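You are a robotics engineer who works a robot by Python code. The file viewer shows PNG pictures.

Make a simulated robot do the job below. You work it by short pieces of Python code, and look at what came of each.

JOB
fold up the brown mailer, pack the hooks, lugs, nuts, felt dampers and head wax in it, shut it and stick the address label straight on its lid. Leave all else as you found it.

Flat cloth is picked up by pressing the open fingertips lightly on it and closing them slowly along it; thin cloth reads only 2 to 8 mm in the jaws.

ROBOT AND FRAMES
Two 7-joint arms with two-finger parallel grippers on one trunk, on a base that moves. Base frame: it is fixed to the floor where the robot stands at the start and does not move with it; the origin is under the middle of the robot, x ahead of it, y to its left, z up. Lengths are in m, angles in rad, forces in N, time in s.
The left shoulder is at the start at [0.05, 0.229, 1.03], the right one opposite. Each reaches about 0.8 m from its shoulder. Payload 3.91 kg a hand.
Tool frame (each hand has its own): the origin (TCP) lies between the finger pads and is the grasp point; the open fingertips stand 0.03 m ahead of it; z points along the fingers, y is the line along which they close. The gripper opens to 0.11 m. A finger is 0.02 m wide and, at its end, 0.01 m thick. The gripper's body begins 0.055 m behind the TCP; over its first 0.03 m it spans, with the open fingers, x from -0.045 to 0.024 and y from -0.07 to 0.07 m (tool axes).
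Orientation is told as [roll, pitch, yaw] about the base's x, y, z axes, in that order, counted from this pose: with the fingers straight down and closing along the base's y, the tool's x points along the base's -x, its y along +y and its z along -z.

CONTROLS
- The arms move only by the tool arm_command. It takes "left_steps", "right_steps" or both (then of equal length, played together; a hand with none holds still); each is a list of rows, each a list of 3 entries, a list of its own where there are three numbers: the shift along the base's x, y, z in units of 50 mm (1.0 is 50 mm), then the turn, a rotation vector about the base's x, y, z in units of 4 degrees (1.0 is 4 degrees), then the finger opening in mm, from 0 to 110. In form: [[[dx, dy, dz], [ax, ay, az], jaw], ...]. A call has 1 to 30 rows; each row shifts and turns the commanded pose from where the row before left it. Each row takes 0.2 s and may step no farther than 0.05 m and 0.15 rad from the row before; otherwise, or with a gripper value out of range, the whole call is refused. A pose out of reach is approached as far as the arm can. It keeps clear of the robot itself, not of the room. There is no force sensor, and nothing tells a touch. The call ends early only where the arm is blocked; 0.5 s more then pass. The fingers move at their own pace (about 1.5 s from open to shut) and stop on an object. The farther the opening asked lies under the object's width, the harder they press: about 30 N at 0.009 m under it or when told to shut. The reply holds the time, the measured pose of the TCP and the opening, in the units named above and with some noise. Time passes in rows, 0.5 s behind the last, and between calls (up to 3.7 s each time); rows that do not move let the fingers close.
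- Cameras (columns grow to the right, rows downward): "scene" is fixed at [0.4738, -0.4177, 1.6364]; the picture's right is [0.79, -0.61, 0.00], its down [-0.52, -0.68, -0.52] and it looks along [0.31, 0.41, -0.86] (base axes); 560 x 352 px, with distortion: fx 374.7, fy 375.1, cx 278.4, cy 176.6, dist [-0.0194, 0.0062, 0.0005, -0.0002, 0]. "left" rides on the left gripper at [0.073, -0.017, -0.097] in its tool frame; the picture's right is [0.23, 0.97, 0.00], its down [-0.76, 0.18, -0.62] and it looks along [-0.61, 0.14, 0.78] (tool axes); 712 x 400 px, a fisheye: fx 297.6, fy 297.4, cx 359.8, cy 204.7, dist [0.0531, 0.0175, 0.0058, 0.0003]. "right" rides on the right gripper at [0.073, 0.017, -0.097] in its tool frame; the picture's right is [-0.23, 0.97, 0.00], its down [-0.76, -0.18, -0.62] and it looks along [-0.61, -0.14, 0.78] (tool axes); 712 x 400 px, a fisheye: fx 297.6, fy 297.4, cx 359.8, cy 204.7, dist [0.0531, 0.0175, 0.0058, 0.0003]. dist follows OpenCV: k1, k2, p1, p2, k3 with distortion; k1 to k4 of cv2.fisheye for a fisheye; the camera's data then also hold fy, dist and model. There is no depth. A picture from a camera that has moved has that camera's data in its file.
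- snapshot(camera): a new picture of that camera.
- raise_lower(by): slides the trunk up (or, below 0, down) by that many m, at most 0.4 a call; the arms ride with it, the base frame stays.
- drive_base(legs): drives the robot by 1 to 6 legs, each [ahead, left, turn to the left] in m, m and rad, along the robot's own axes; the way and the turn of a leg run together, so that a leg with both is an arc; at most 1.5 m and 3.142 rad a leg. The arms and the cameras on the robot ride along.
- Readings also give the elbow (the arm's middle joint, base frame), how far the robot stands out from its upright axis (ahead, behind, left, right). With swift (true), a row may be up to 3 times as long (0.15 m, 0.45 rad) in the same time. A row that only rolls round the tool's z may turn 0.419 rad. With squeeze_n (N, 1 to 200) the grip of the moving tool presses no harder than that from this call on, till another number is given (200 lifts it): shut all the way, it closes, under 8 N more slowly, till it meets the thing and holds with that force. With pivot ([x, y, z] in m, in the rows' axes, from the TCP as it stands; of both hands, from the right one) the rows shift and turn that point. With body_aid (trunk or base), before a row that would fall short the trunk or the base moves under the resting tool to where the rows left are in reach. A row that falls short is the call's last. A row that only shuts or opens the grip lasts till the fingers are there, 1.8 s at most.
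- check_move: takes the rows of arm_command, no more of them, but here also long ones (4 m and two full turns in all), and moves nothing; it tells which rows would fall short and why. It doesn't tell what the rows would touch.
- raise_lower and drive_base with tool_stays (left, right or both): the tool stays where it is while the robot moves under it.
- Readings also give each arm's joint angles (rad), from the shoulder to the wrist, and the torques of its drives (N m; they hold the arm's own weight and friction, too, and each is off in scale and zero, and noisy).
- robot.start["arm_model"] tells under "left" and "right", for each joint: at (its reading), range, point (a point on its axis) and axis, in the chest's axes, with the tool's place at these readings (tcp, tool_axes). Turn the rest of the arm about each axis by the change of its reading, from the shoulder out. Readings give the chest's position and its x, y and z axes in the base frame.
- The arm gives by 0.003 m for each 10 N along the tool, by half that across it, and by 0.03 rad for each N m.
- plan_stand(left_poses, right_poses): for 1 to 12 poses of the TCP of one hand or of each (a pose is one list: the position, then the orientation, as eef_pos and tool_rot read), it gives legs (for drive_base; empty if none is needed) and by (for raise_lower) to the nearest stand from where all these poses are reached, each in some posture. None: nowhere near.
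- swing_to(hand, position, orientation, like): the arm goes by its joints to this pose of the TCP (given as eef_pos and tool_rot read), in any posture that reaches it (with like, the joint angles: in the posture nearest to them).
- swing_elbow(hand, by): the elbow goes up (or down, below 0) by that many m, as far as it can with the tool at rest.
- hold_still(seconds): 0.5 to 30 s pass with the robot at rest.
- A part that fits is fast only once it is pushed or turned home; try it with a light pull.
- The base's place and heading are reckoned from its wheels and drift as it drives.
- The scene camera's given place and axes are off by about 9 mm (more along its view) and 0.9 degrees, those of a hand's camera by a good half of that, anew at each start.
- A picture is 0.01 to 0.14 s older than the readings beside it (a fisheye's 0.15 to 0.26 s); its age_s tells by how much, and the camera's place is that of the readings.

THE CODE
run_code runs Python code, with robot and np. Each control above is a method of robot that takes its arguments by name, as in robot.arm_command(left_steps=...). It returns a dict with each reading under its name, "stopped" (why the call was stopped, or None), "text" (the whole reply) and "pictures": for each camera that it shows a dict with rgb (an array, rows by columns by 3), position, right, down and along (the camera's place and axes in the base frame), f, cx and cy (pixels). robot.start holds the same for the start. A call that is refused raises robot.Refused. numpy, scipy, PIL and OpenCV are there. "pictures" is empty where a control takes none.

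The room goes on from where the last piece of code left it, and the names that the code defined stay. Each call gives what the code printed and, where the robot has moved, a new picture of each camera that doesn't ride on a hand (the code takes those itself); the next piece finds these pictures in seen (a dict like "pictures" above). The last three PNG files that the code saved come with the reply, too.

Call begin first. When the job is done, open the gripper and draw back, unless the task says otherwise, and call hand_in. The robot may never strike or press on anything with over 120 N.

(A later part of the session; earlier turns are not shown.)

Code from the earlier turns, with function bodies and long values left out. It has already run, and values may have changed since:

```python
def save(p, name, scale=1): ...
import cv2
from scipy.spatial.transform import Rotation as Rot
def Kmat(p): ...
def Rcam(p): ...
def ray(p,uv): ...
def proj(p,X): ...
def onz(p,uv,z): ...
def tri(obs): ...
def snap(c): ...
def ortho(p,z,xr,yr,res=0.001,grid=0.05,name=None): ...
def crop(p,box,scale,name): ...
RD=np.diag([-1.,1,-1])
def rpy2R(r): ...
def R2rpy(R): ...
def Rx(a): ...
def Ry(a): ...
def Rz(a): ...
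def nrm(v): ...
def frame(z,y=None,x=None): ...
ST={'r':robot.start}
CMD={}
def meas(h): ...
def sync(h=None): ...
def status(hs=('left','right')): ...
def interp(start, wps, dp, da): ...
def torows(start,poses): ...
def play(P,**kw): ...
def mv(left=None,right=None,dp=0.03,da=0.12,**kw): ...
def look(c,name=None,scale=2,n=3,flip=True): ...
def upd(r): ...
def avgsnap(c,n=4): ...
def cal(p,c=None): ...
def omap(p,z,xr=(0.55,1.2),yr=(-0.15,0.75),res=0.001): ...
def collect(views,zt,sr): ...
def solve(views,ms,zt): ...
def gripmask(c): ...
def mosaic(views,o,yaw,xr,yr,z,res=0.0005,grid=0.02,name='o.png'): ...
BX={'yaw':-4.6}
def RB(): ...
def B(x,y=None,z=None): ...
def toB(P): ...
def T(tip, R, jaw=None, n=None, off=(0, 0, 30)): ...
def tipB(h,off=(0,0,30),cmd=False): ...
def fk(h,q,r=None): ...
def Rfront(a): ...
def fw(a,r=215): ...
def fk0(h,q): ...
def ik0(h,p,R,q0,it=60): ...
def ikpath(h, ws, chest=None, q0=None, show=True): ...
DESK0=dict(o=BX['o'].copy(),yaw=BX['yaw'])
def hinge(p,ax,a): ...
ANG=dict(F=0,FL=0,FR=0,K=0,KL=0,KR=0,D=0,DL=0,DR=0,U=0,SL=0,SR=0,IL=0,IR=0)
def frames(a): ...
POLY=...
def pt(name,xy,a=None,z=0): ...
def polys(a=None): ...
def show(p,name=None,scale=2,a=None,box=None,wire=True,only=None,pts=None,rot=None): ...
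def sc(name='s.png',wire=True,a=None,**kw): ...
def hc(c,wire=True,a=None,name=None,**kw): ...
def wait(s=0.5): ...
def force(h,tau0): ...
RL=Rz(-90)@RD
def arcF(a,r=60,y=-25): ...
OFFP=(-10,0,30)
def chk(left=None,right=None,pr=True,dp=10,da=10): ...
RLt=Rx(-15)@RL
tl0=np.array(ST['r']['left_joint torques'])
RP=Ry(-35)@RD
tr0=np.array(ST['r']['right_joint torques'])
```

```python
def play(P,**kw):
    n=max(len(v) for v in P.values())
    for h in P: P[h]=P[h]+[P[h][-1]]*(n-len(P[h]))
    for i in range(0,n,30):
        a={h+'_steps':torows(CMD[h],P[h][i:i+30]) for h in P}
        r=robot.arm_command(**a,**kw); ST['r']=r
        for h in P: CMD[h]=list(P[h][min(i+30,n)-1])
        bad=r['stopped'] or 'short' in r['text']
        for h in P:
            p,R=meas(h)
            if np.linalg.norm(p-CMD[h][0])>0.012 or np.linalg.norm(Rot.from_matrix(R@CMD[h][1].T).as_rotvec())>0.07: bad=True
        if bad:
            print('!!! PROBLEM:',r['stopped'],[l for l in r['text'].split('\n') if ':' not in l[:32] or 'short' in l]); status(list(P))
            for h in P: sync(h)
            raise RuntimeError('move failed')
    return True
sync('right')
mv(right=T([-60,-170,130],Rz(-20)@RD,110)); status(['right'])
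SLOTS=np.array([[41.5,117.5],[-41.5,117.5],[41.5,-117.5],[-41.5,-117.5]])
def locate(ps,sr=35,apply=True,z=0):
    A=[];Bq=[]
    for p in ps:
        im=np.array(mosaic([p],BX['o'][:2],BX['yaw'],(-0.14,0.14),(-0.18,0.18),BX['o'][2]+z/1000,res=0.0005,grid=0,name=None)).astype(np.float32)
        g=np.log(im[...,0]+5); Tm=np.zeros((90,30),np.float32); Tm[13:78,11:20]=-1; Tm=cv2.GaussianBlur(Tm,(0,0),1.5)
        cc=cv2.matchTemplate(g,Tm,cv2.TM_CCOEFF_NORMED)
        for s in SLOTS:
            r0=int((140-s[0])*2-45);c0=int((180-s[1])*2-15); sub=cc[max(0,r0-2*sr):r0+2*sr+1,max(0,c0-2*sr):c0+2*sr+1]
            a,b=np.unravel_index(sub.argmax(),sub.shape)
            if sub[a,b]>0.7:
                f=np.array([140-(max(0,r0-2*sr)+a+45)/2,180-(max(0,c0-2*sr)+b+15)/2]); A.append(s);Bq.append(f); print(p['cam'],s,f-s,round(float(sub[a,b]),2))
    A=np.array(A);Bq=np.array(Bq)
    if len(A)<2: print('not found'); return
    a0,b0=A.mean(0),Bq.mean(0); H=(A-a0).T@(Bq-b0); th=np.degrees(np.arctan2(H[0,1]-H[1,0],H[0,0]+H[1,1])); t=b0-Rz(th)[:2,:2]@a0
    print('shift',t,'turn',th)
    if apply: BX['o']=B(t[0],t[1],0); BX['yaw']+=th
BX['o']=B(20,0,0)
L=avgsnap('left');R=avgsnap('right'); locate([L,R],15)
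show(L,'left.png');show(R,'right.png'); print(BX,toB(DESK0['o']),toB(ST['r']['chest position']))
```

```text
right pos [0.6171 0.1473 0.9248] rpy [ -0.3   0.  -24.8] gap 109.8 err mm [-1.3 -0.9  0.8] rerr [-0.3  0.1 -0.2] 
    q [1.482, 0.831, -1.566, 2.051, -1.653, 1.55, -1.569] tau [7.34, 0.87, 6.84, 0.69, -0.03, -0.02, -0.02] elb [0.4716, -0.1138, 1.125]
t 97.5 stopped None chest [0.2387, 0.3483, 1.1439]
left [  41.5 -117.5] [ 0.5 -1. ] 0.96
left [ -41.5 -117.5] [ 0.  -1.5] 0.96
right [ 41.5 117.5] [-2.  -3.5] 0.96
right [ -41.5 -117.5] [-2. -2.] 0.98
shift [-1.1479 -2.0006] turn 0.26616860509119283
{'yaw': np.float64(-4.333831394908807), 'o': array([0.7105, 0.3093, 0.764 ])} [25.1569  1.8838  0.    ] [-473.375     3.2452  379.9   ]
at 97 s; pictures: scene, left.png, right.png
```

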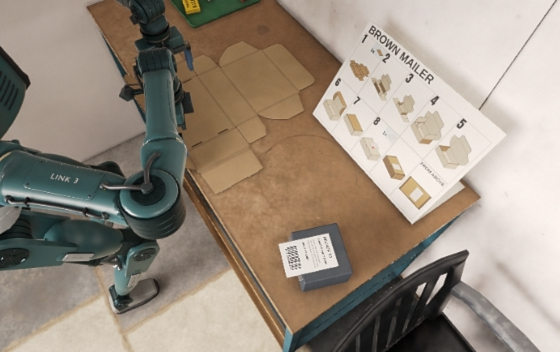

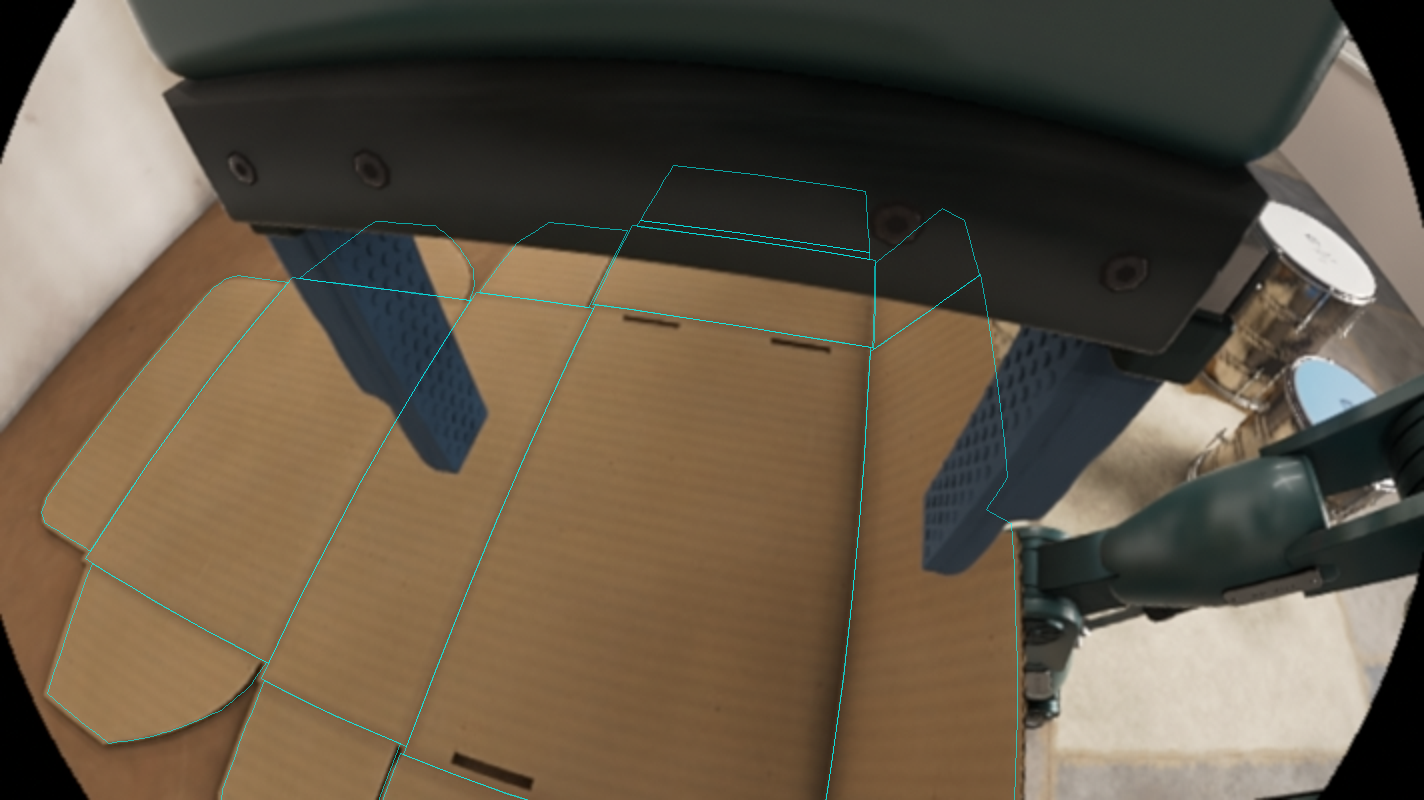

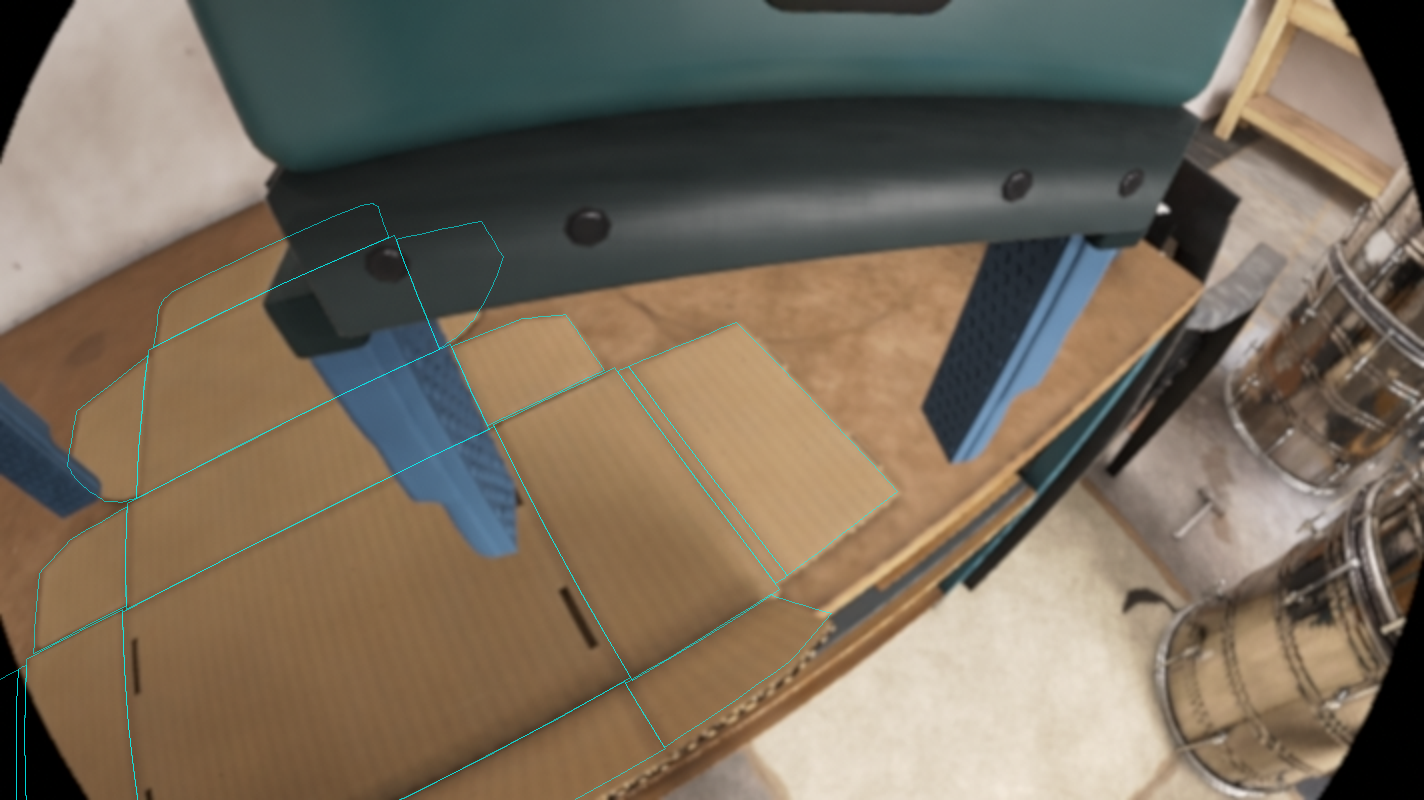

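```python
ANG['F']=55
def boxpts(x0,x1,y0,y1,z0,z1,s=10):
    g=[np.linspace(a,b,max(2,int(np.ceil((b-a)/s))+1)) for a,b in ((x0,x1),(y0,y1),(z0,z1))]
    P=np.stack(np.meshgrid(*g,indexing='ij'),-1).reshape(-1,3)
    m=np.isclose(P[:,0],x0)|np.isclose(P[:,0],x1)|np.isclose(P[:,1],y0)|np.isclose(P[:,1],y1)|np.isclose(P[:,2],z0)|np.isclose(P[:,2],z1)
    return P[m]
def cylpts(a,b,r,s=12):
    a=np.array(a,float);b=np.array(b,float);d=b-a;L=np.linalg.norm(d);d/=L
    u=nrm(np.cross(d,[0.3,0.5,0.81]));v=np.cross(d,u); th=np.linspace(0,2*np.pi,int(2*np.pi*r/s),endpoint=False)
    ring=np.outer(np.cos(th),u)+np.outer(np.sin(th),v)
    P=[a+d*t+ring*r for t in np.linspace(0,L,int(L/s)+2)]+[a+ring[::2]*r*0.5,b+ring[::2]*r*0.5]
    return np.concatenate(P)
from functools import lru_cache
@lru_cache(None)
def handpts(h,gap):
    g=gap/2; cy=-17 if h=='left' else 17; D={}
    f=np.r_[boxpts(-10,10,g,g+10,10,30,5),boxpts(-10,10,g,g+16,-45,10,8)]; D['f+']=f; D['f-']=f*[1,-1,1]
    c=boxpts(-14,14,g,g+22,-58,-45); D['body']=np.r_[c,c*[1,-1,1],boxpts(-45,24,-70,70,-85,-55),boxpts(-40,35,-62,62,-115,-85),cylpts([0,0,-115],[0,0,-160],42)]
    D['cam']=np.r_[boxpts(58,100,cy-18,cy+18,-125,-85),cylpts([75,cy,-115],[35,cy,-135],8)]
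    return D
def cloud(h,w,q=None,chest=None,gap=None):
    gap=int(round(w[2] if gap is None and w[2] is not None else (gap or 0)))
    Rb=RB().T@w[1]; p=toB(w[0]); D={k:p+v@Rb.T for k,v in handpts(h,gap).items()}
    if q is not None:
        r=ST['r']; c0=np.array(r['chest position']) if chest is None else B(chest); C=Rz(np.degrees(r['robot x, y, heading'][2]))
        _,_,J,pts=fk0(h,q); P=toB(c0+pts@C.T); a6=RB().T@C@J[3:,5]
        D['wrist']=cylpts(P[5]-a6*48,P[5]+a6*48,44); D['arm']=np.r_[cylpts(P[5],P[4],38),cylpts(P[4],P[3],45),cylpts(P[3],P[2],50,20)]
    return D
def pdist(P,name,M):
    Q=(P-M[:3,3])@M[:3,:3]; poly=np.array(POLY[name],float); a=poly;b=np.roll(poly,-1,0); d=b-a
    t=np.clip(((Q[:,None,:2]-a)*d).sum(-1)/(d*d).sum(-1),0,1); e=np.linalg.norm(Q[:,None,:2]-a-t[...,None]*d,axis=-1).min(1)
    y=Q[:,1:2];x=Q[:,0:1]; ins=(((a[:,1]>y)!=(b[:,1]>y))&(x<a[:,0]+(y-a[:,1])*d[:,0]/np.where(d[:,1]==0,1e-9,d[:,1]))).sum(1)%2==1
    return np.hypot(np.where(ins,0,e),Q[:,2]+1.5).min()
def clear(D,a=None,M0=np.eye(4),thr=15,skip=()):
    Ms=frames(a or ANG); out={}
    for k,P in D.items():
        for n in POLY:
            if (k,n) in skip or k in skip: continue
            d=pdist(P,n,M0@Ms[n])
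            if d<thr: out[k+':'+n]=int(d)
        if k not in skip:
            m=P[:,0]>deskx()
            if m.any() and P[m,2].min()<thr-3: out[k+':desk']=int(P[m,2].min()+3)
    return out
def deskx(): return toB(DESK0['o'])[0]-122
from scipy.spatial import cKDTree
def hh(D1,D2):
    best=(1e9,)
    for k,P in D1.items():
        t=cKDTree(P)
        for k2,P2 in D2.items():
            d=t.query(P2)[0].min()
            if d<best[0]: best=(int(d),k,k2)
    return best
def lifted(al,wa):
    M0=hinge([79,0,0],[0,1,0],al); a=dict(ANG); a['K']=al; a['F']=wa-al; return M0,a
def gripF(al,wa,y=-40,r=35,jaw=0):
    M0,a=lifted(al,wa); tip=(M0@np.r_[pt('F',(-79-r,y),a,-1.5),1])[:3]
    return T(tip,Ry(wa-90)@Rz(-90)@RD,jaw)
for ch in [(-375,0,340),(-375,40,380)]:
  print(ch)
  seq=[(0,62),(0,75),(30,80),(60,90),(80,100)]
  o=ikpath('right',[gripF(*s) for s in seq],ch,q0=ST['r']['right_joint angles'])
  for nm,Rl in [('v',Rz(-180)@RD),('t1',Rx(-20)@Rz(-180)@RD),('t2',Rx(-20)@Ry(10)@Rz(-160)@RD)]:
    w=T([108,85,0],Rl,0); q=ikpath('left',[w],ch,q0=[1.3,.4,-1.4,1.5,1.4,-1.4,-1.8])[0][0]; D=cloud('left',w,q,ch)
    for s,oo in list(zip(seq,o))[3:]:
        M0,a=lifted(*s); print('   ',nm,s,clear(D,a,M0,25,skip=('f+','f-')),hh(D,cloud('right',gripF(*s),oo[0],ch)))
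```

```text
(-375, 0, 340)
r [ 1.65  0.08 -2.14  2.41 -2.28  1.52  0.9 ] err 0.0000 mg 0.10 elb [ -15. -238.  355.] wr [-200.  -40.  224.]
r [ 1.58  0.29 -1.96  2.33 -2.07  1.42  0.56] err 0.0000 mg 0.18 elb [ -23. -299.  334.] wr [-146.  -40.  246.]
r [ 1.8   0.37 -1.81  2.28 -1.67  1.37  0.34] err 0.0000 mg 0.23 elb [ -36. -324.  404.] wr [-104.  -40.  330.]
r [ 1.9   0.41 -1.76  1.94 -1.3   1.42 -0.09] err 0.0000 mg 0.57 elb [ -48. -334.  432.] wr [ -1. -40. 392.]
r [ 1.91  0.32 -1.81  1.54 -1.08  1.52 -0.42] err 0.0000 mg 0.49 elb [ -40. -307.  436.] wr [ 94. -40. 407.]
l [ 1.37  0.43 -1.66  1.51  1.39 -1.38 -2.03] err 0.0000 mg 0.62 elb [-41. 339. 279.] wr [108.  85. 220.]
    v (60, 90) {} (38, 'wrist', 'cam')
    v (80, 100) {'body:floor': 0, 'body:F': 9, 'body:FL': 21, 'body:SL': 0, 'wrist:floor': 24, 'wrist:F': 0, 'wrist:FL': 8, 'arm:F': 1, 'arm:FL': 1} (37, 'wrist', 'cam')
l [ 1.18  0.62 -1.44  1.58  1.46 -1.2  -2.24] err 0.0000 mg 0.76 elb [-80. 392. 241.] wr [108. 160. 207.]
    t1 (60, 90) {'body:SL': 15} (88, 'wrist', 'cam')
    t1 (80, 100) {'body:floor': 0, 'body:F': 17, 'body:FL': 11, 'body:SL': 0, 'body:TL': 11, 'body:IL': 18, 'wrist:floor': 23, 'wrist:F': 11, 'wrist:FL': 0, 'wrist:SL': 19, 'arm:F': 24, 'arm:FL': 0, 'arm:SL': 23, 'arm:TL': 24, 'arm:IL': 24} (73, 'wrist', 'cam')
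l [ 1.19  0.53 -1.42  1.38  1.63 -1.34 -2.04] err 0.0000 mg 0.67 elb [-66. 369. 240.] wr [146. 159. 204.]
    t2 (60, 90) {'body:SL': 19} (121, 'wrist', 'cam')
    t2 (80, 100) {'body:floor': 9, 'body:SL': 0, 'wrist:FL': 21, 'arm:FL': 5} (78, 'wrist', 'cam')
(-375, 40, 380)
r [ 1.46  0.27 -2.23  2.43 -2.55  1.57  0.8 ] err 0.0000 mg 0.08 elb [ -25. -258.  336.] wr [-200.  -40.  224.]
r [ 1.38  0.47 -1.98  2.36 -2.3   1.46  0.45] err 0.0000 mg 0.15 elb [ -48. -314.  319.] wr [-146.  -40.  246.]
r [ 1.64  0.53 -1.84  2.35 -1.86  1.41  0.29] err 0.0000 mg 0.16 elb [ -48. -329.  394.] wr [-104.  -40.  330.]
r [ 1.78  0.54 -1.76  2.03 -1.44  1.42 -0.11] err 0.0000 mg 0.49 elb [ -55. -333.  435.] wr [ -1. -40. 392.]
r [ 1.81  0.44 -1.81  1.64 -1.2   1.5  -0.43] err 0.0000 mg 0.51 elb [ -44. -304.  445.] wr [ 94. -40. 407.]
l [ 1.27  0.29 -1.65  1.37  1.32 -1.36 -2.02] err 0.0000 mg 0.65 elb [-36. 339. 289.] wr [108.  85. 220.]
    v (60, 90) {} (38, 'wrist', 'cam')
    v (80, 100) {'body:floor': 0, 'body:F': 9, 'body:FL': 21, 'body:SL': 0, 'wrist:floor': 24, 'wrist:F': 0, 'wrist:FL': 8, 'arm:F': 1, 'arm:FL': 1} (37, 'wrist', 'cam')
l [ 1.12  0.49 -1.47  1.47  1.39 -1.14 -2.21] err 0.0000 mg 0.79 elb [-69. 397. 259.] wr [108. 160. 207.]
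    t1 (60, 90) {'body:SL': 15} (87, 'wrist', 'cam')
    t1 (80, 100) {'body:floor': 0, 'body:F': 17, 'body:FL': 11, 'body:SL': 0, 'body:TL': 11, 'body:IL': 18, 'wrist:floor': 22, 'wrist:F': 11, 'wrist:FL': 0, 'wrist:SL': 19, 'arm:F': 24, 'arm:FL': 0} (74, 'wrist', 'cam')
l [ 1.12  0.4  -1.41  1.27  1.56 -1.29 -2.04] err 0.0000 mg 0.72 elb [-60. 372. 255.] wr [146. 159. 204.]
    t2 (60, 90) {'body:SL': 19} (121, 'wrist', 'cam')
    t2 (80, 100) {'body:floor': 9, 'body:SL': 0, 'wrist:FL': 21, 'arm:FL': 6} (78, 'wrist', 'cam')
at 97 s; pictures: none, as the robot has not moved
```

```python
RLk=Rx(-12)@Ry(10)@Rz(-170)@RD
mv(left=T([-40,120,130],RL,110),right=T([-130,-110,130],Rz(-90)@RD,70))
status()
r=upd(robot.drive_base(legs=[[0.095,0,0]])); print(r['robot x, y, heading'],r['stopped'],toB(r['chest position']))
r=upd(robot.raise_lower(by=-0.035)); print(r['stopped'],toB(r['chest position']))
mv(left=T([10,120,110],RL,110),right=T([-30,-110,110],Rz(-90)@RD,70)); wait()
L=avgsnap('left');R=avgsnap('right'); locate([L,R],15)
show(L,'left.png');show(R,'right.png'); status()
```

```text
left pos [0.6798 0.431  0.925 ] rpy [  0.2   0.  -94.2] gap 109.8 err mm [ 0.1 -1.   1. ] rerr [-0.  -0.2  0.1] 
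    q [1.421, 0.616, -1.471, 1.847, 1.454, -1.614, -0.34] tau [12.45, -0.03, 6.12, 0.7, 0.02, -0.06, 0.03] elb [0.5821, 0.7139, 1.1028]
right pos [0.5709 0.2092 0.9263] rpy [  0.3  -0.2 -94.3] gap 69.9 err mm [-1.6 -0.2  2.3] rerr [-0.2 -0.3  0.1] 
    q [1.452, 0.684, -1.541, 2.185, -1.676, 1.59, -0.079] tau [6.66, -0.01, 6.58, 0.63, 0.0, 0.03, -0.08] elb [0.5053, -0.0872, 1.1102]
t 100.1 stopped None chest [0.2386, 0.3508, 1.1422]
[0.3193, 0.3421, -0.077] stopped in leg 1: the robot was blocked (the scanner: something stands in the base's way); the commanded pose is now the measured one [-393.5553    4.6811  378.2   ]
None [-394.5146    4.1069  342.4   ]
left [ 41.5 117.5] [0.5 0. ] 0.96
left [-41.5 117.5] [-0.5  0. ] 0.98
right [  41.5 -117.5] [2. 3.] 0.96
right [ -41.5 -117.5] [1.  2.5] 0.97
shift [0.75  1.375] turn 0.3474431679311571
left pos [0.7306 0.4271 0.9043] rpy [  0.2   0.  -94.2] gap 109.8 err mm [ 1.1 -1.1  0.3] rerr [-0.  -0.2  0.1] 
    q [1.428, 0.649, -1.45, 1.965, 1.477, -1.644, -0.258] tau [12.27, -0.5, 6.32, 0.76, 0.05, -0.07, 0.01] elb [0.6573, 0.7172, 1.074]
right pos [0.6725 0.2014 0.9017] rpy [  0.1  -0.2 -94. ] gap 69.9 err mm [ 0.3 -0.5 -2.3] rerr [-0.2 -0.1  0.3] 
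    q [1.471, 0.672, -1.517, 2.11, -1.644, 1.606, -0.145] tau [7.42, 0.88, 6.84, 0.38, -0.03, 0.01, -0.01] elb [0.5861, -0.0883, 1.0848]
t 107.3 stopped None chest [0.3174, 0.3432, 1.1064]
at 107 s; pictures: scene, left.png, right.png
```

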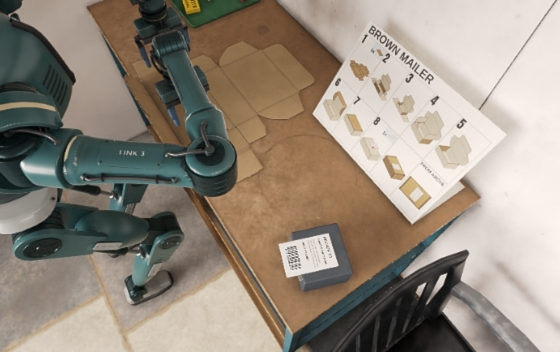

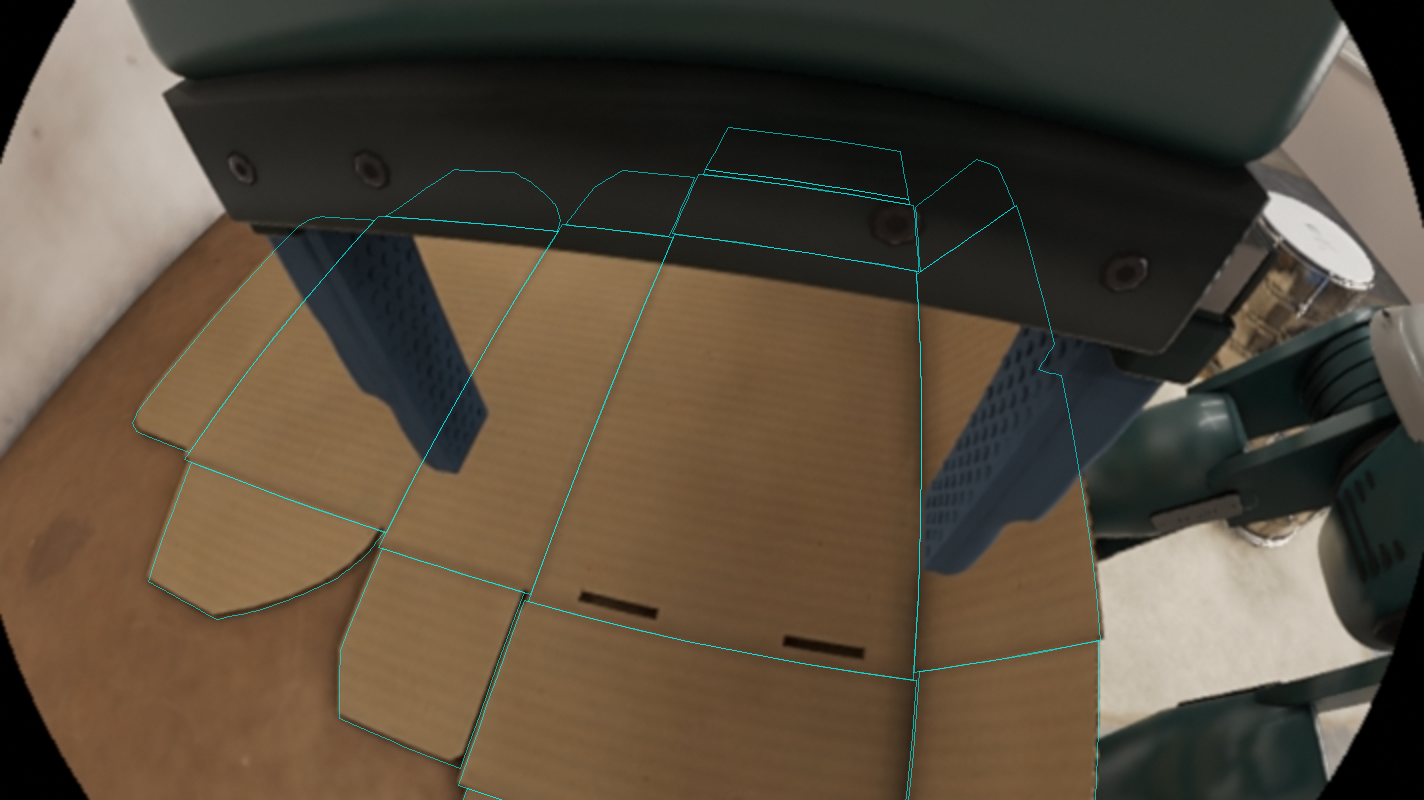

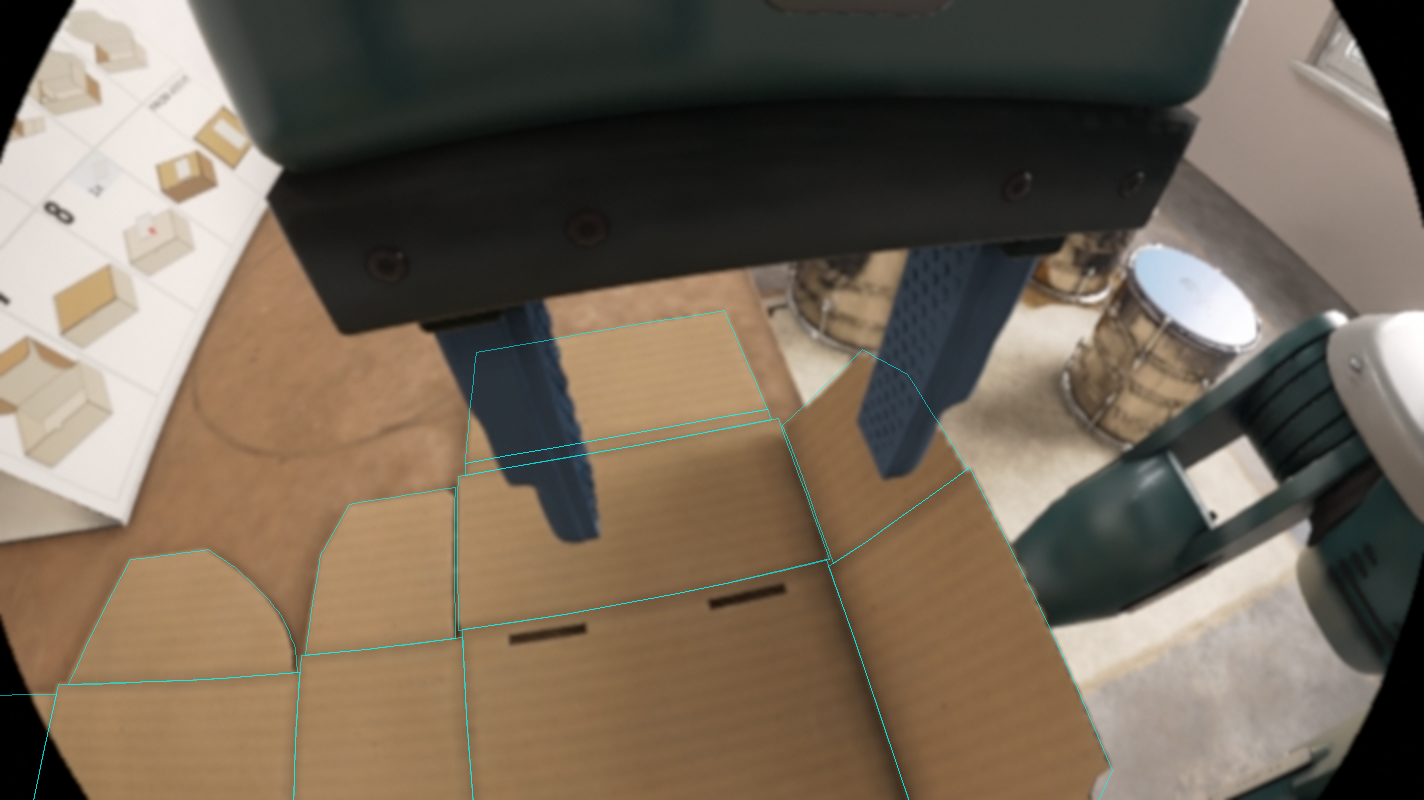

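```python
def qof(h): return ST['r'][h+'_joint angles']
def tau(h): return np.array(ST['r'][h+'_joint torques'])
def touch(h,tip,R,jaw,off=(0,0,30),F=8,step=1.0,d=(0,0,-1),maxd=14,pr=True):
    # move from tip along d until the arm lags its aim, as a force of about F would make it
    tip=np.array(tip,float); d=nrm(d)
    mv(**{h:T(tip,R,jaw,off=off)},dp=0.015); mv(**{h:T(tip+d*step,R,jaw,off=off)}); t0=tau(h); s=step
    while s<maxd:
        s+=step; mv(**{h:T(tip+d*s,R,jaw,off=off)}); f=force(h,t0)@d; lag=(tip+d*s-tipB(h,off))@d
        if pr: print('  s %.1f f %.1f lag %.1f'%(s,f,lag),end=';')
        if f>F: break
    print(' ->',tipB(h,off).round(1)); return tip+d*s
pl=[T([90,100,80],RLk,0),T([116,80,12],RLk,0)]
chk(left=pl)
pr=[T([-110,-40,95],Ry(-20)@Rz(-90)@RD,60),T([-100,-40,36],Ry(-22)@Rz(-90)@RD,60),gripF(0,68),gripF(30,78),gripF(55,88),gripF(74,98)]
chk(right=pr)
mv(left=pl)
touch('left',[116,80,7],RLk,0,F=9)
status(['left'])
D=cloud('left',CMD['left'],qof('left'))
for s in [(60,90),(68,94),(74,98)]:
    M0,a=lifted(*s); print(s,clear(D,a,M0,25,skip=('f+','f-')))
```

```text
every row is in reach
every row is in reach
  s 2.0 f -0.8 lag -2.1;  s 3.0 f 0.1 lag -2.2;  s 4.0 f -1.4 lag -1.2;  s 5.0 f 0.6 lag 0.2;  s 6.0 f 3.7 lag 0.7;  s 7.0 f 6.7 lag 2.2;  s 8.0 f 8.5 lag 3.0;  s 9.0 f 11.0 lag 3.9; -> [115.6  80.4   1.9]
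left pos [0.838  0.3885 0.7948] rpy [  10.3  -12.  -176.1] gap 0.0 err mm [-0.2  0.4  3.9] rerr [ 0.   0.2 -0. ] 
    q [1.246, 0.391, -1.449, 1.204, 1.566, -1.436, -2.196] tau [10.51, -0.45, 3.36, 0.13, -0.48, 0.47, -0.09] elb [0.6736, 0.6449, 1.0142]
t 116.0 stopped None chest [0.317, 0.343, 1.1065]
(60, 90) {}
(68, 94) {'arm:FL': 16}
(74, 98) {'body:SL': 18, 'arm:FL': 2}
at 116 s; pictures: scene
```

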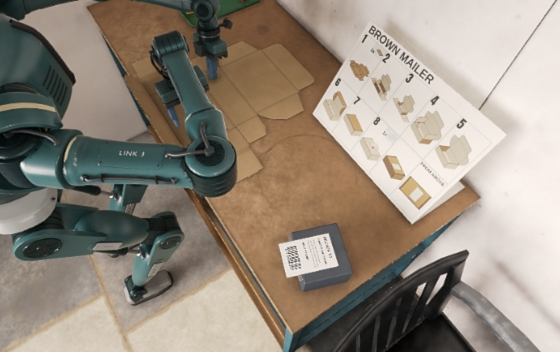

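```python
mv(right=pr[:2],dp=0.015)
mv(right=gripF(0,68,jaw=60)); 
mv(right=(None,None,0),squeeze_n=25); wait(0.5)
status(['right'])
mv(right=[gripF(al,68+al*0.4) for al in (6,12,18,24,30)],dp=0.012); wait()
status()
L=hc('left',wire=False); S=sc(wire=False)
```

```text
right pos [0.6039 0.2775 0.8224] rpy [ 22.4   0.2 -94.1] gap 2.6 err mm [-0.2 -0.5 -1.3] rerr [ 0.1 -0.4 -0.1] 
    q [1.347, 0.349, -1.85, 2.347, -2.32, 1.648, 0.471] tau [5.75, -0.82, 4.62, 2.82, 0.02, 0.0, 0.07] elb [0.6343, 0.0003, 1.0371]
t 122.7 stopped None chest [0.3169, 0.343, 1.1065]
left pos [0.8393 0.3886 0.7954] rpy [  10.3  -11.9 -176.1] gap 0.0 err mm [1.1 0.5 4.5] rerr [ 0.   0.1 -0. ] 
    q [1.248, 0.391, -1.447, 1.204, 1.566, -1.436, -2.196] tau [9.56, 0.23, 2.48, 0.38, -0.45, 0.34, -0.01] elb [0.6722, 0.6461, 1.0158]
right pos [0.6365 0.2746 0.9061] rpy [ 10.    0.1 -93.9] gap 2.6 err mm [-1.6 -1.  -0.7] rerr [ 0.1 -0.   0.1] 
    q [1.499, 0.429, -1.564, 2.227, -1.805, 1.627, 0.208] tau [8.1, -0.73, 7.71, 0.45, -0.37, -0.11, 0.0] elb [0.6316, -0.0215, 1.0874]
t 125.7 stopped None chest [0.3162, 0.3436, 1.1077]
at 126 s; pictures: scene, left.png, s.png
```

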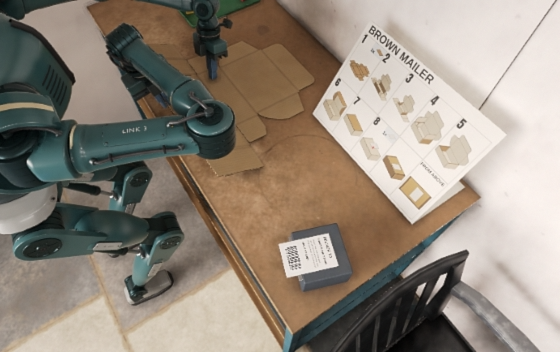

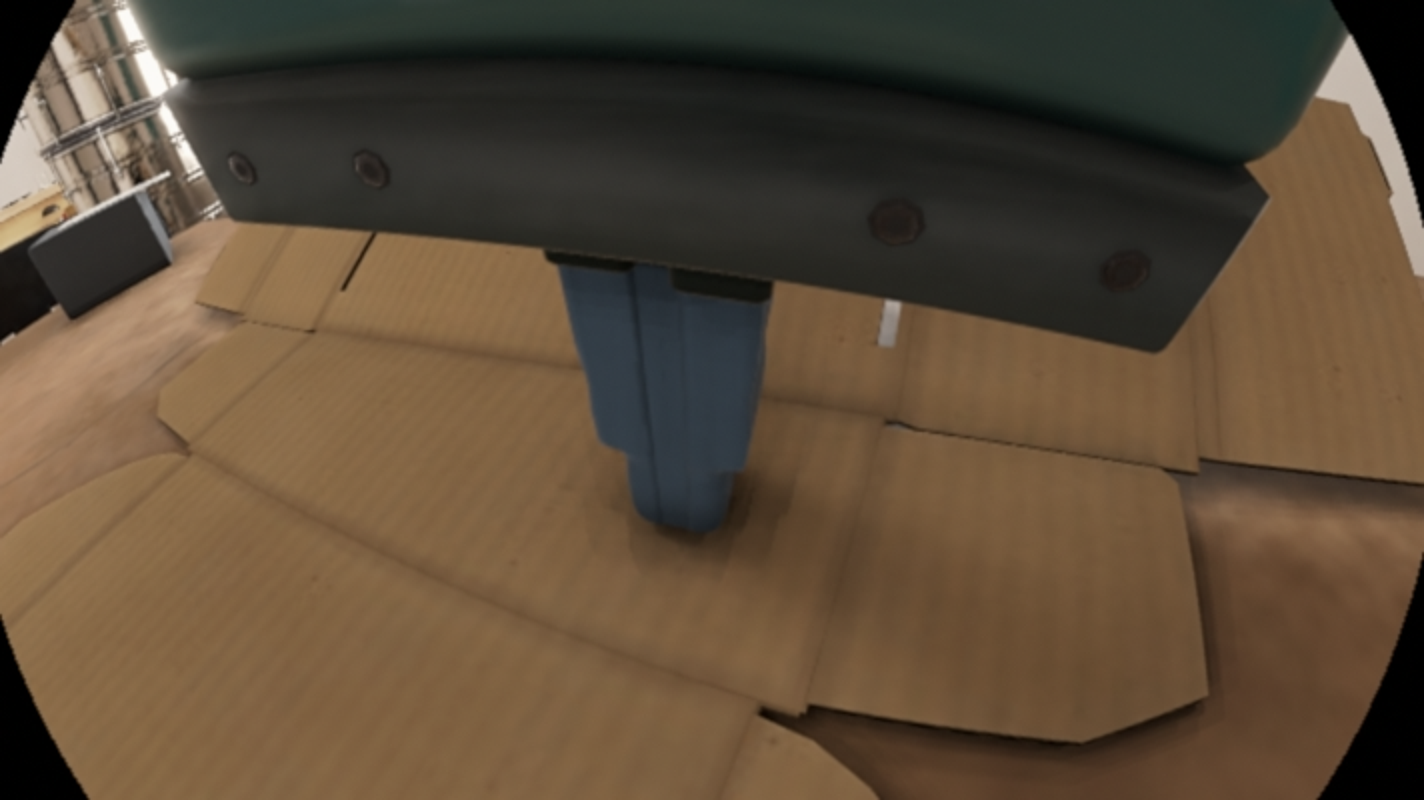

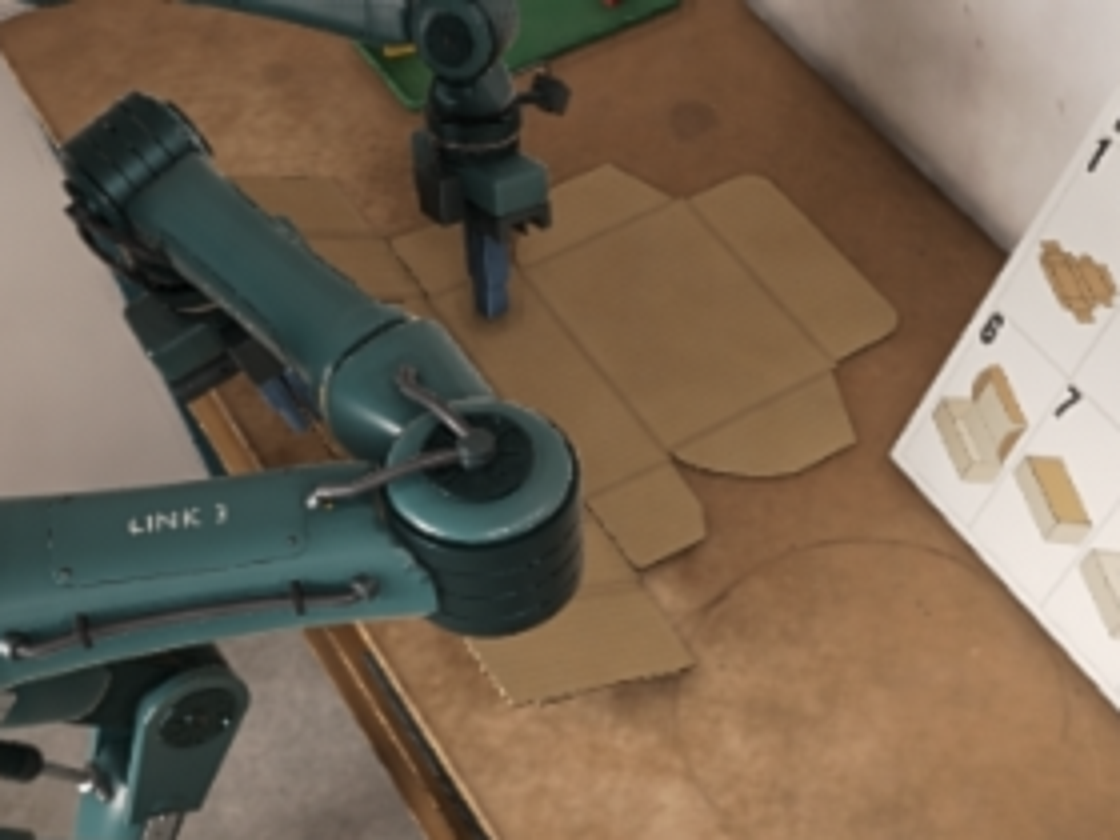

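```python
mv(right=[gripF(al,min(68+al*0.4,92)) for al in (36,42,48,54,60,66,72)],dp=0.012); wait()
status()
M0,a=lifted(72,92); D=cloud('left',CMD['left'],qof('left')); print(clear(D,a,M0,30,skip=('f+','f-')))
R=hc('right',wire=False); S=sc(wire=False)
```

```text
left pos [0.8386 0.3888 0.7949] rpy [  10.3  -11.6 -176.1] gap 0.0 err mm [0.4 0.7 4. ] rerr [ 0.1 -0.1 -0. ] 
    q [1.246, 0.389, -1.449, 1.203, 1.564, -1.433, -2.197] tau [10.4, 0.27, 2.75, 0.77, -0.29, 0.02, 0.02] elb [0.6722, 0.6461, 1.0158]
right pos [0.739  0.2684 0.98  ] rpy [ -2.2  -0.1 -93.9] gap 2.6 err mm [-0.4 -0.2  0.7] rerr [-0.1  0.2  0.1] 
    q [1.599, 0.375, -1.412, 1.705, -1.484, 1.747, -0.241] tau [9.55, 1.0, 7.91, -1.16, -0.35, -0.16, 0.36] elb [0.6361, -0.0077, 1.1208]
t 129.4 stopped None chest [0.3163, 0.3436, 1.1077]
{'body:floor': 28, 'body:SL': 21, 'arm:FL': 10}
at 129 s; pictures: scene, right.png, s.png
```

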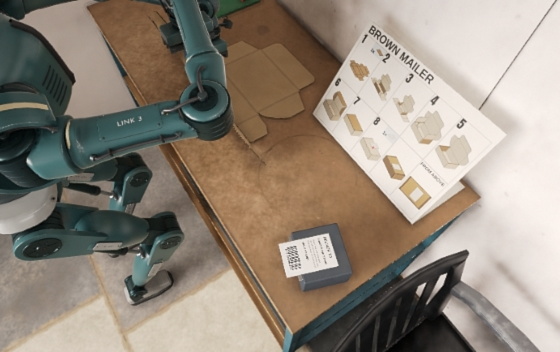

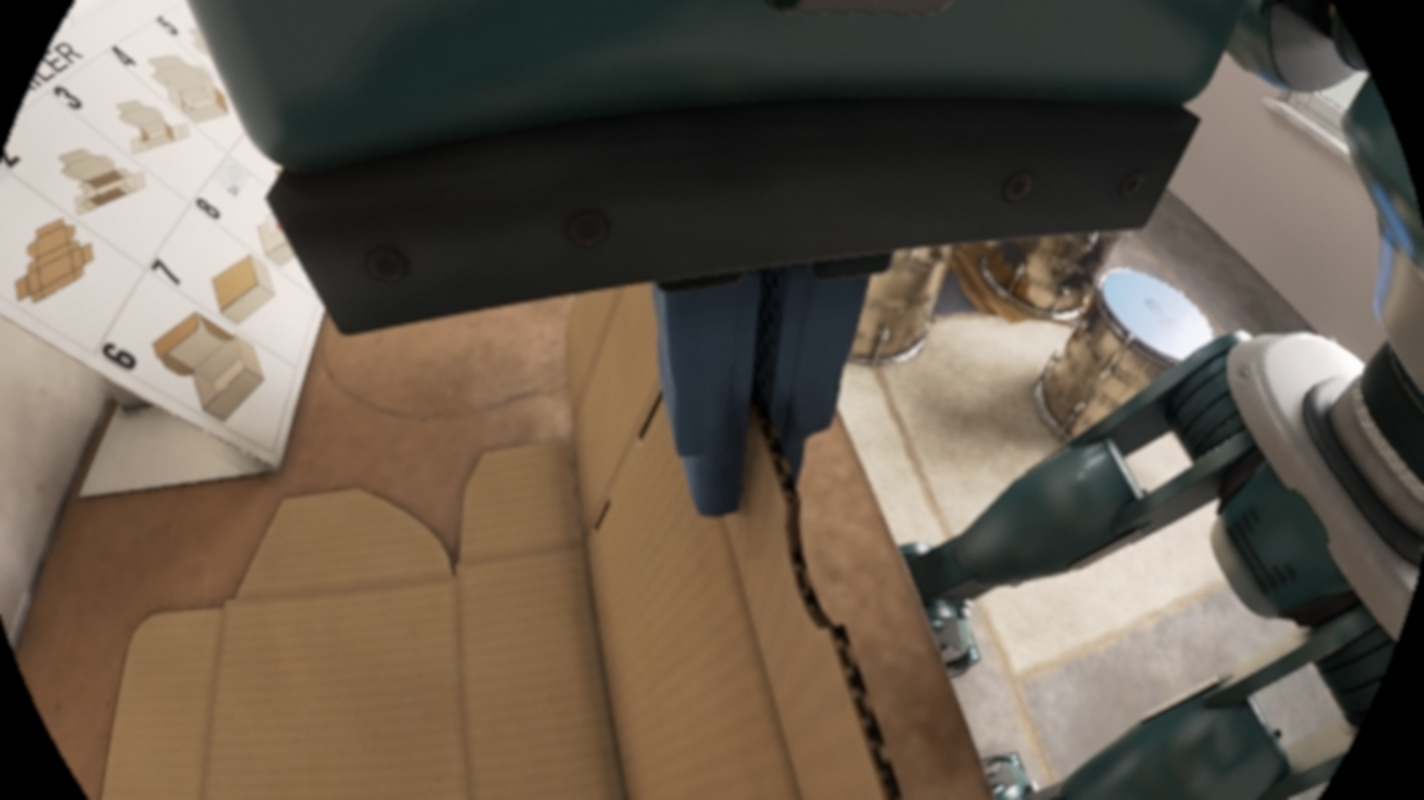

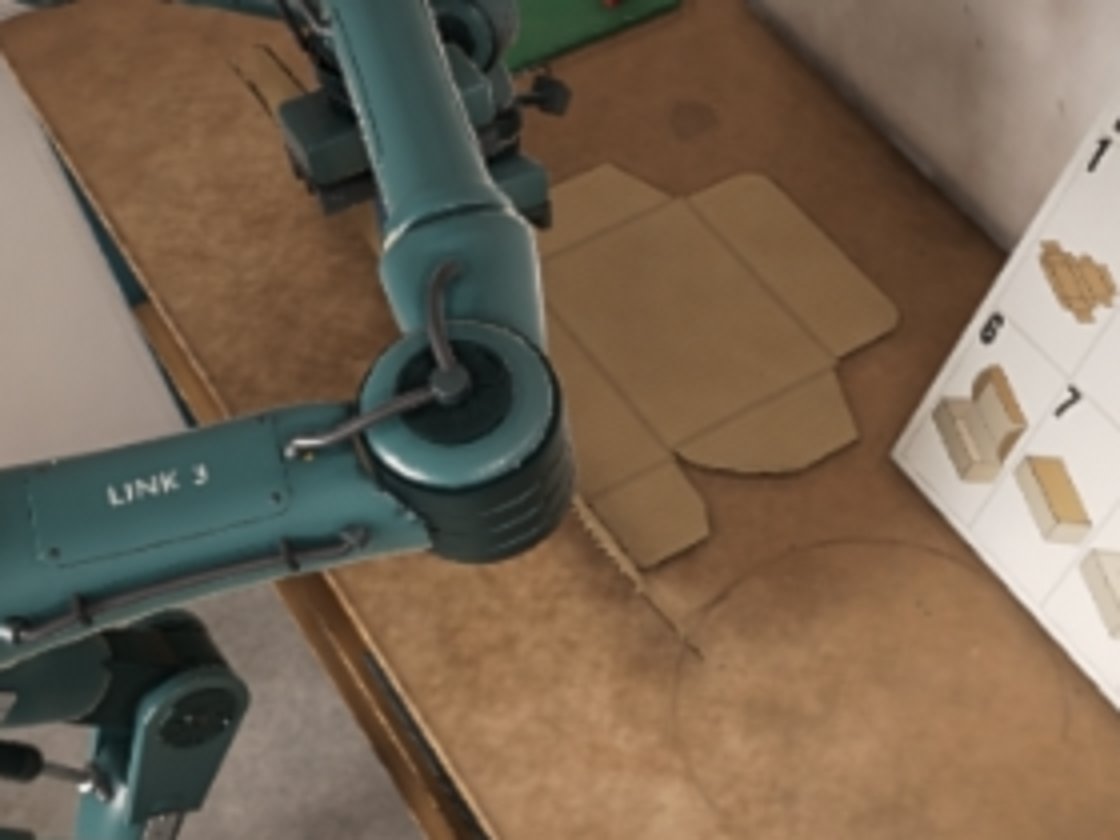

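```python
def plan(h,ws,a=None,M0=np.eye(4),thr=20,skip=(),other=True,dp=0.03,da=0.25):
    if isinstance(ws,tuple): ws=[ws]
    poses=interp(CMD[h],ws,dp,da); q=qof(h); o='left' if h=='right' else 'right'; Do=cloud(o,CMD[o],qof(o))
    for i,w in enumerate(poses):
        q,e,mg,P=ikpath(h,[w],q0=q,show=False)[0]; D=cloud(h,w,q); c=clear(D,a,M0,thr,skip); d=hh(D,Do) if other else (999,)
        if c or e>1e-3 or mg<0.08 or d[0]<30: print(i,toB(w[0]+w[1][:,2]*0.03).round(),'ik %.3f mg %.2f'%(e,mg),c,d if d[0]<30 else '')
    return chk(**{h:ws})
M0,a=lifted(66,90)
RLk2=Rx(-25)@Rz(-170)@RD
pl=[T([120,90,20],RLk,0),T([135,200,50],RLk2,0),T([130,340,80],RLk2,0),T([60,400,130],Rz(-140)@RD,0)]
plan('left',pl,a,M0)
chk(right=[gripF(80,96),gripF(96,102)])
```

```text
0 [120.  90.  20.] ik 0.000 mg 0.58 {'f+:K': 19, 'f-:K': 17, 'f-:desk': 19} 
every row is in reach
every row is in reach
at 129 s; pictures: scene
```

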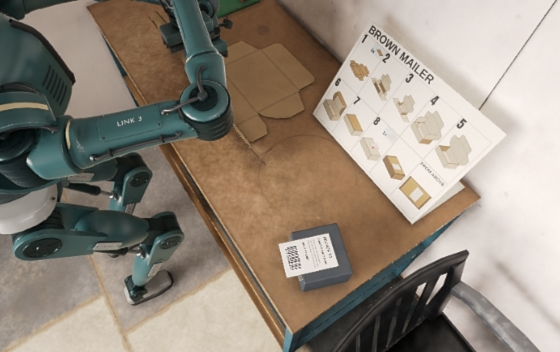

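```python
def gripP(al,wa,pre=0,**k):
    w=gripF(al,wa,**k); d=np.array([np.cos(np.radians(al)),0,-np.sin(np.radians(al))])*pre/1000
    return (w[0]+RB()@d,)+w[1:]
mv(right=gripP(66,90,1.0),dp=0.012)
mv(left=pl,dp=0.025)
tr0=tau('right')
for al,wa in [(72,92),(80,96),(88,99),(96,102)]:
    mv(right=gripP(al,wa,2.0),dp=0.01); print(al,force('right',tr0).round(1),((meas('right')[0]-CMD['right'][0])*1e3).round(1))
wait()
R=hc('right',wire=False); S=sc(wire=False)
```

```text
72 [-0.4  0.2  0.3] [-0.6 -0.  -0.9]
80 [-0.6 -0.9  1.1] [-1.   0.2  0.1]
88 [0.3 0.8 1.2] [-0.9 -0.9 -1.6]
96 [-0.8 -1.4  2.6] [-0.7 -0.5 -1.5]
at 139 s; pictures: scene, right.png, s.png
```

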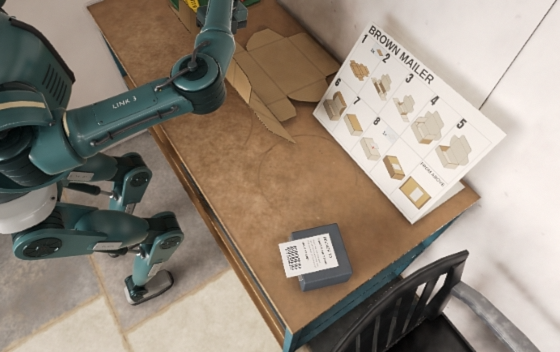

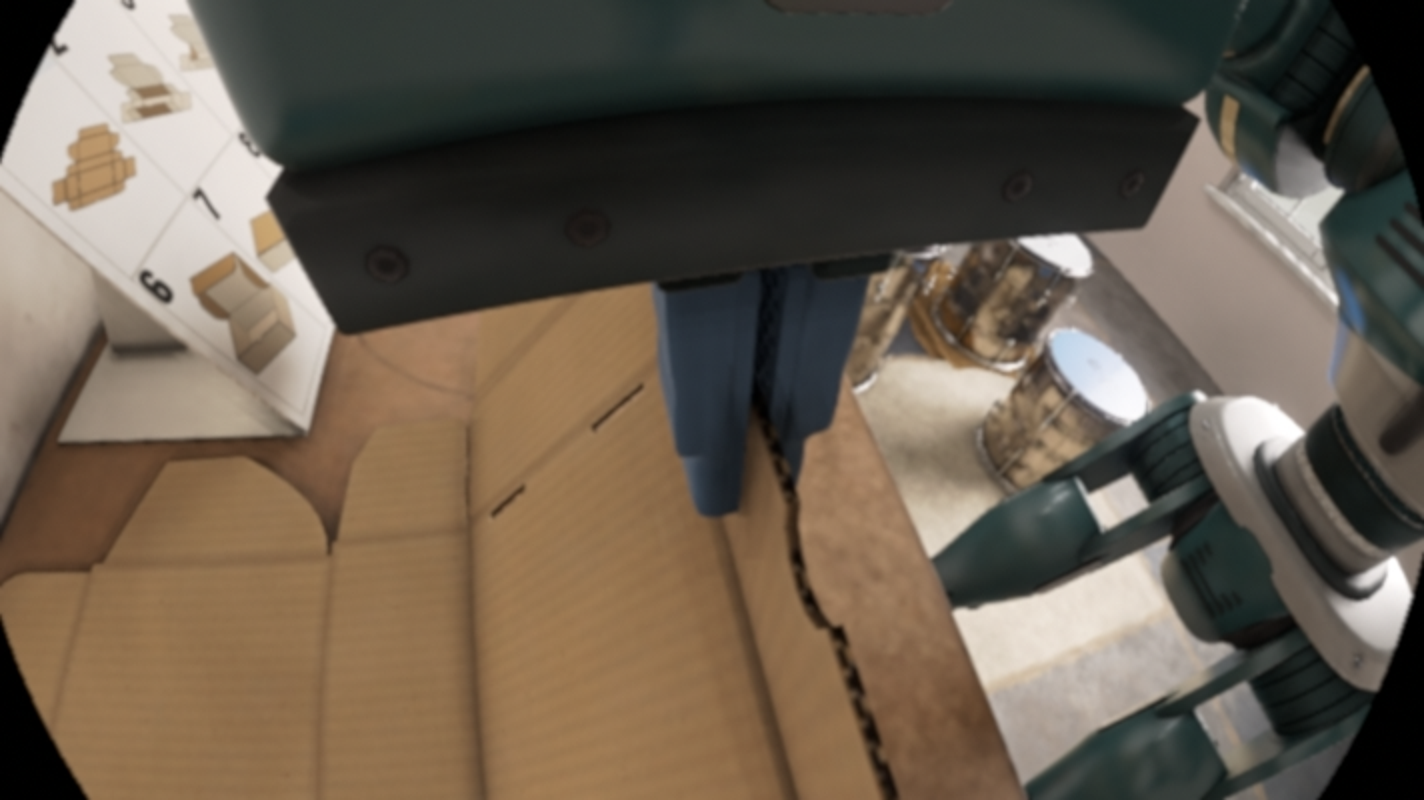

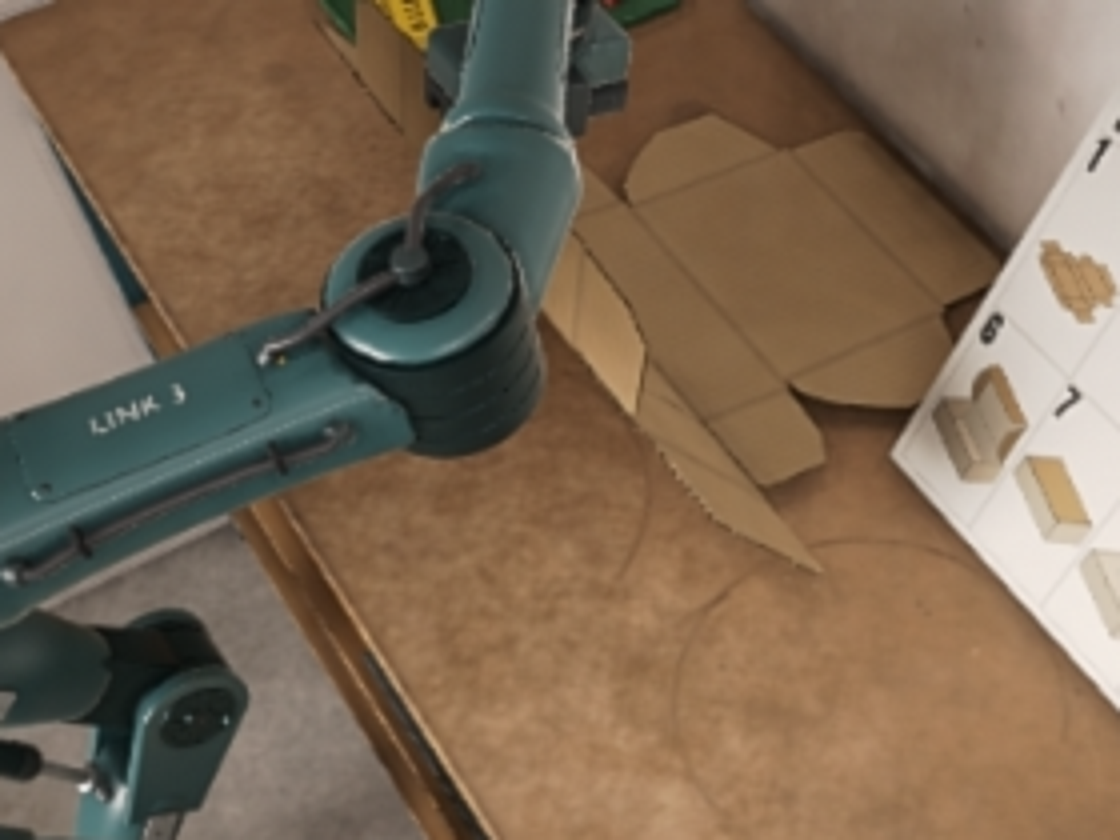

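```python
mv(right=[gripF(al,wa) for al,wa in [(88,99),(80,96),(72,92),(60,90),(50,88),(40,85),(30,82),(20,80),(10,78),(4,76),(0,75)]],dp=0.015); wait()
ANG['F']=75; ANG['K']=35
mv(left=T([20,250,130],Rx(-25)@RL,110)); wait()
L=hc('left'); R=hc('right'); S=sc(); status()
```

```text
left pos [0.749  0.5707 0.9207] rpy [ -0.2 -25.2 -93.7] gap 110.0 err mm [-0.5 -0.6 -0.5] rerr [-0.2  0.2  0.2] 
    q [1.159, 1.223, -1.141, 1.934, 1.801, -1.379, -0.901] tau [9.44, 2.61, 6.31, 0.57, 0.4, 0.2, -0.01] elb [0.5248, 0.8423, 1.0689]
right pos [0.6094 0.2776 0.8275] rpy [ 15.1   0.3 -94.1] gap 2.6 err mm [-2.1  0.1  1.1] rerr [ 0.3 -0.1 -0.2] 
    q [1.44, 0.37, -1.861, 2.29, -2.135, 1.503, 0.415] tau [6.34, -0.4, 5.6, 1.93, 0.06, 0.16, 0.01] elb [0.6316, -0.0043, 1.0645]
t 147.4 stopped None chest [0.3183, 0.3442, 1.1103]
at 147 s; pictures: scene, left.png, right.png, s.png
```

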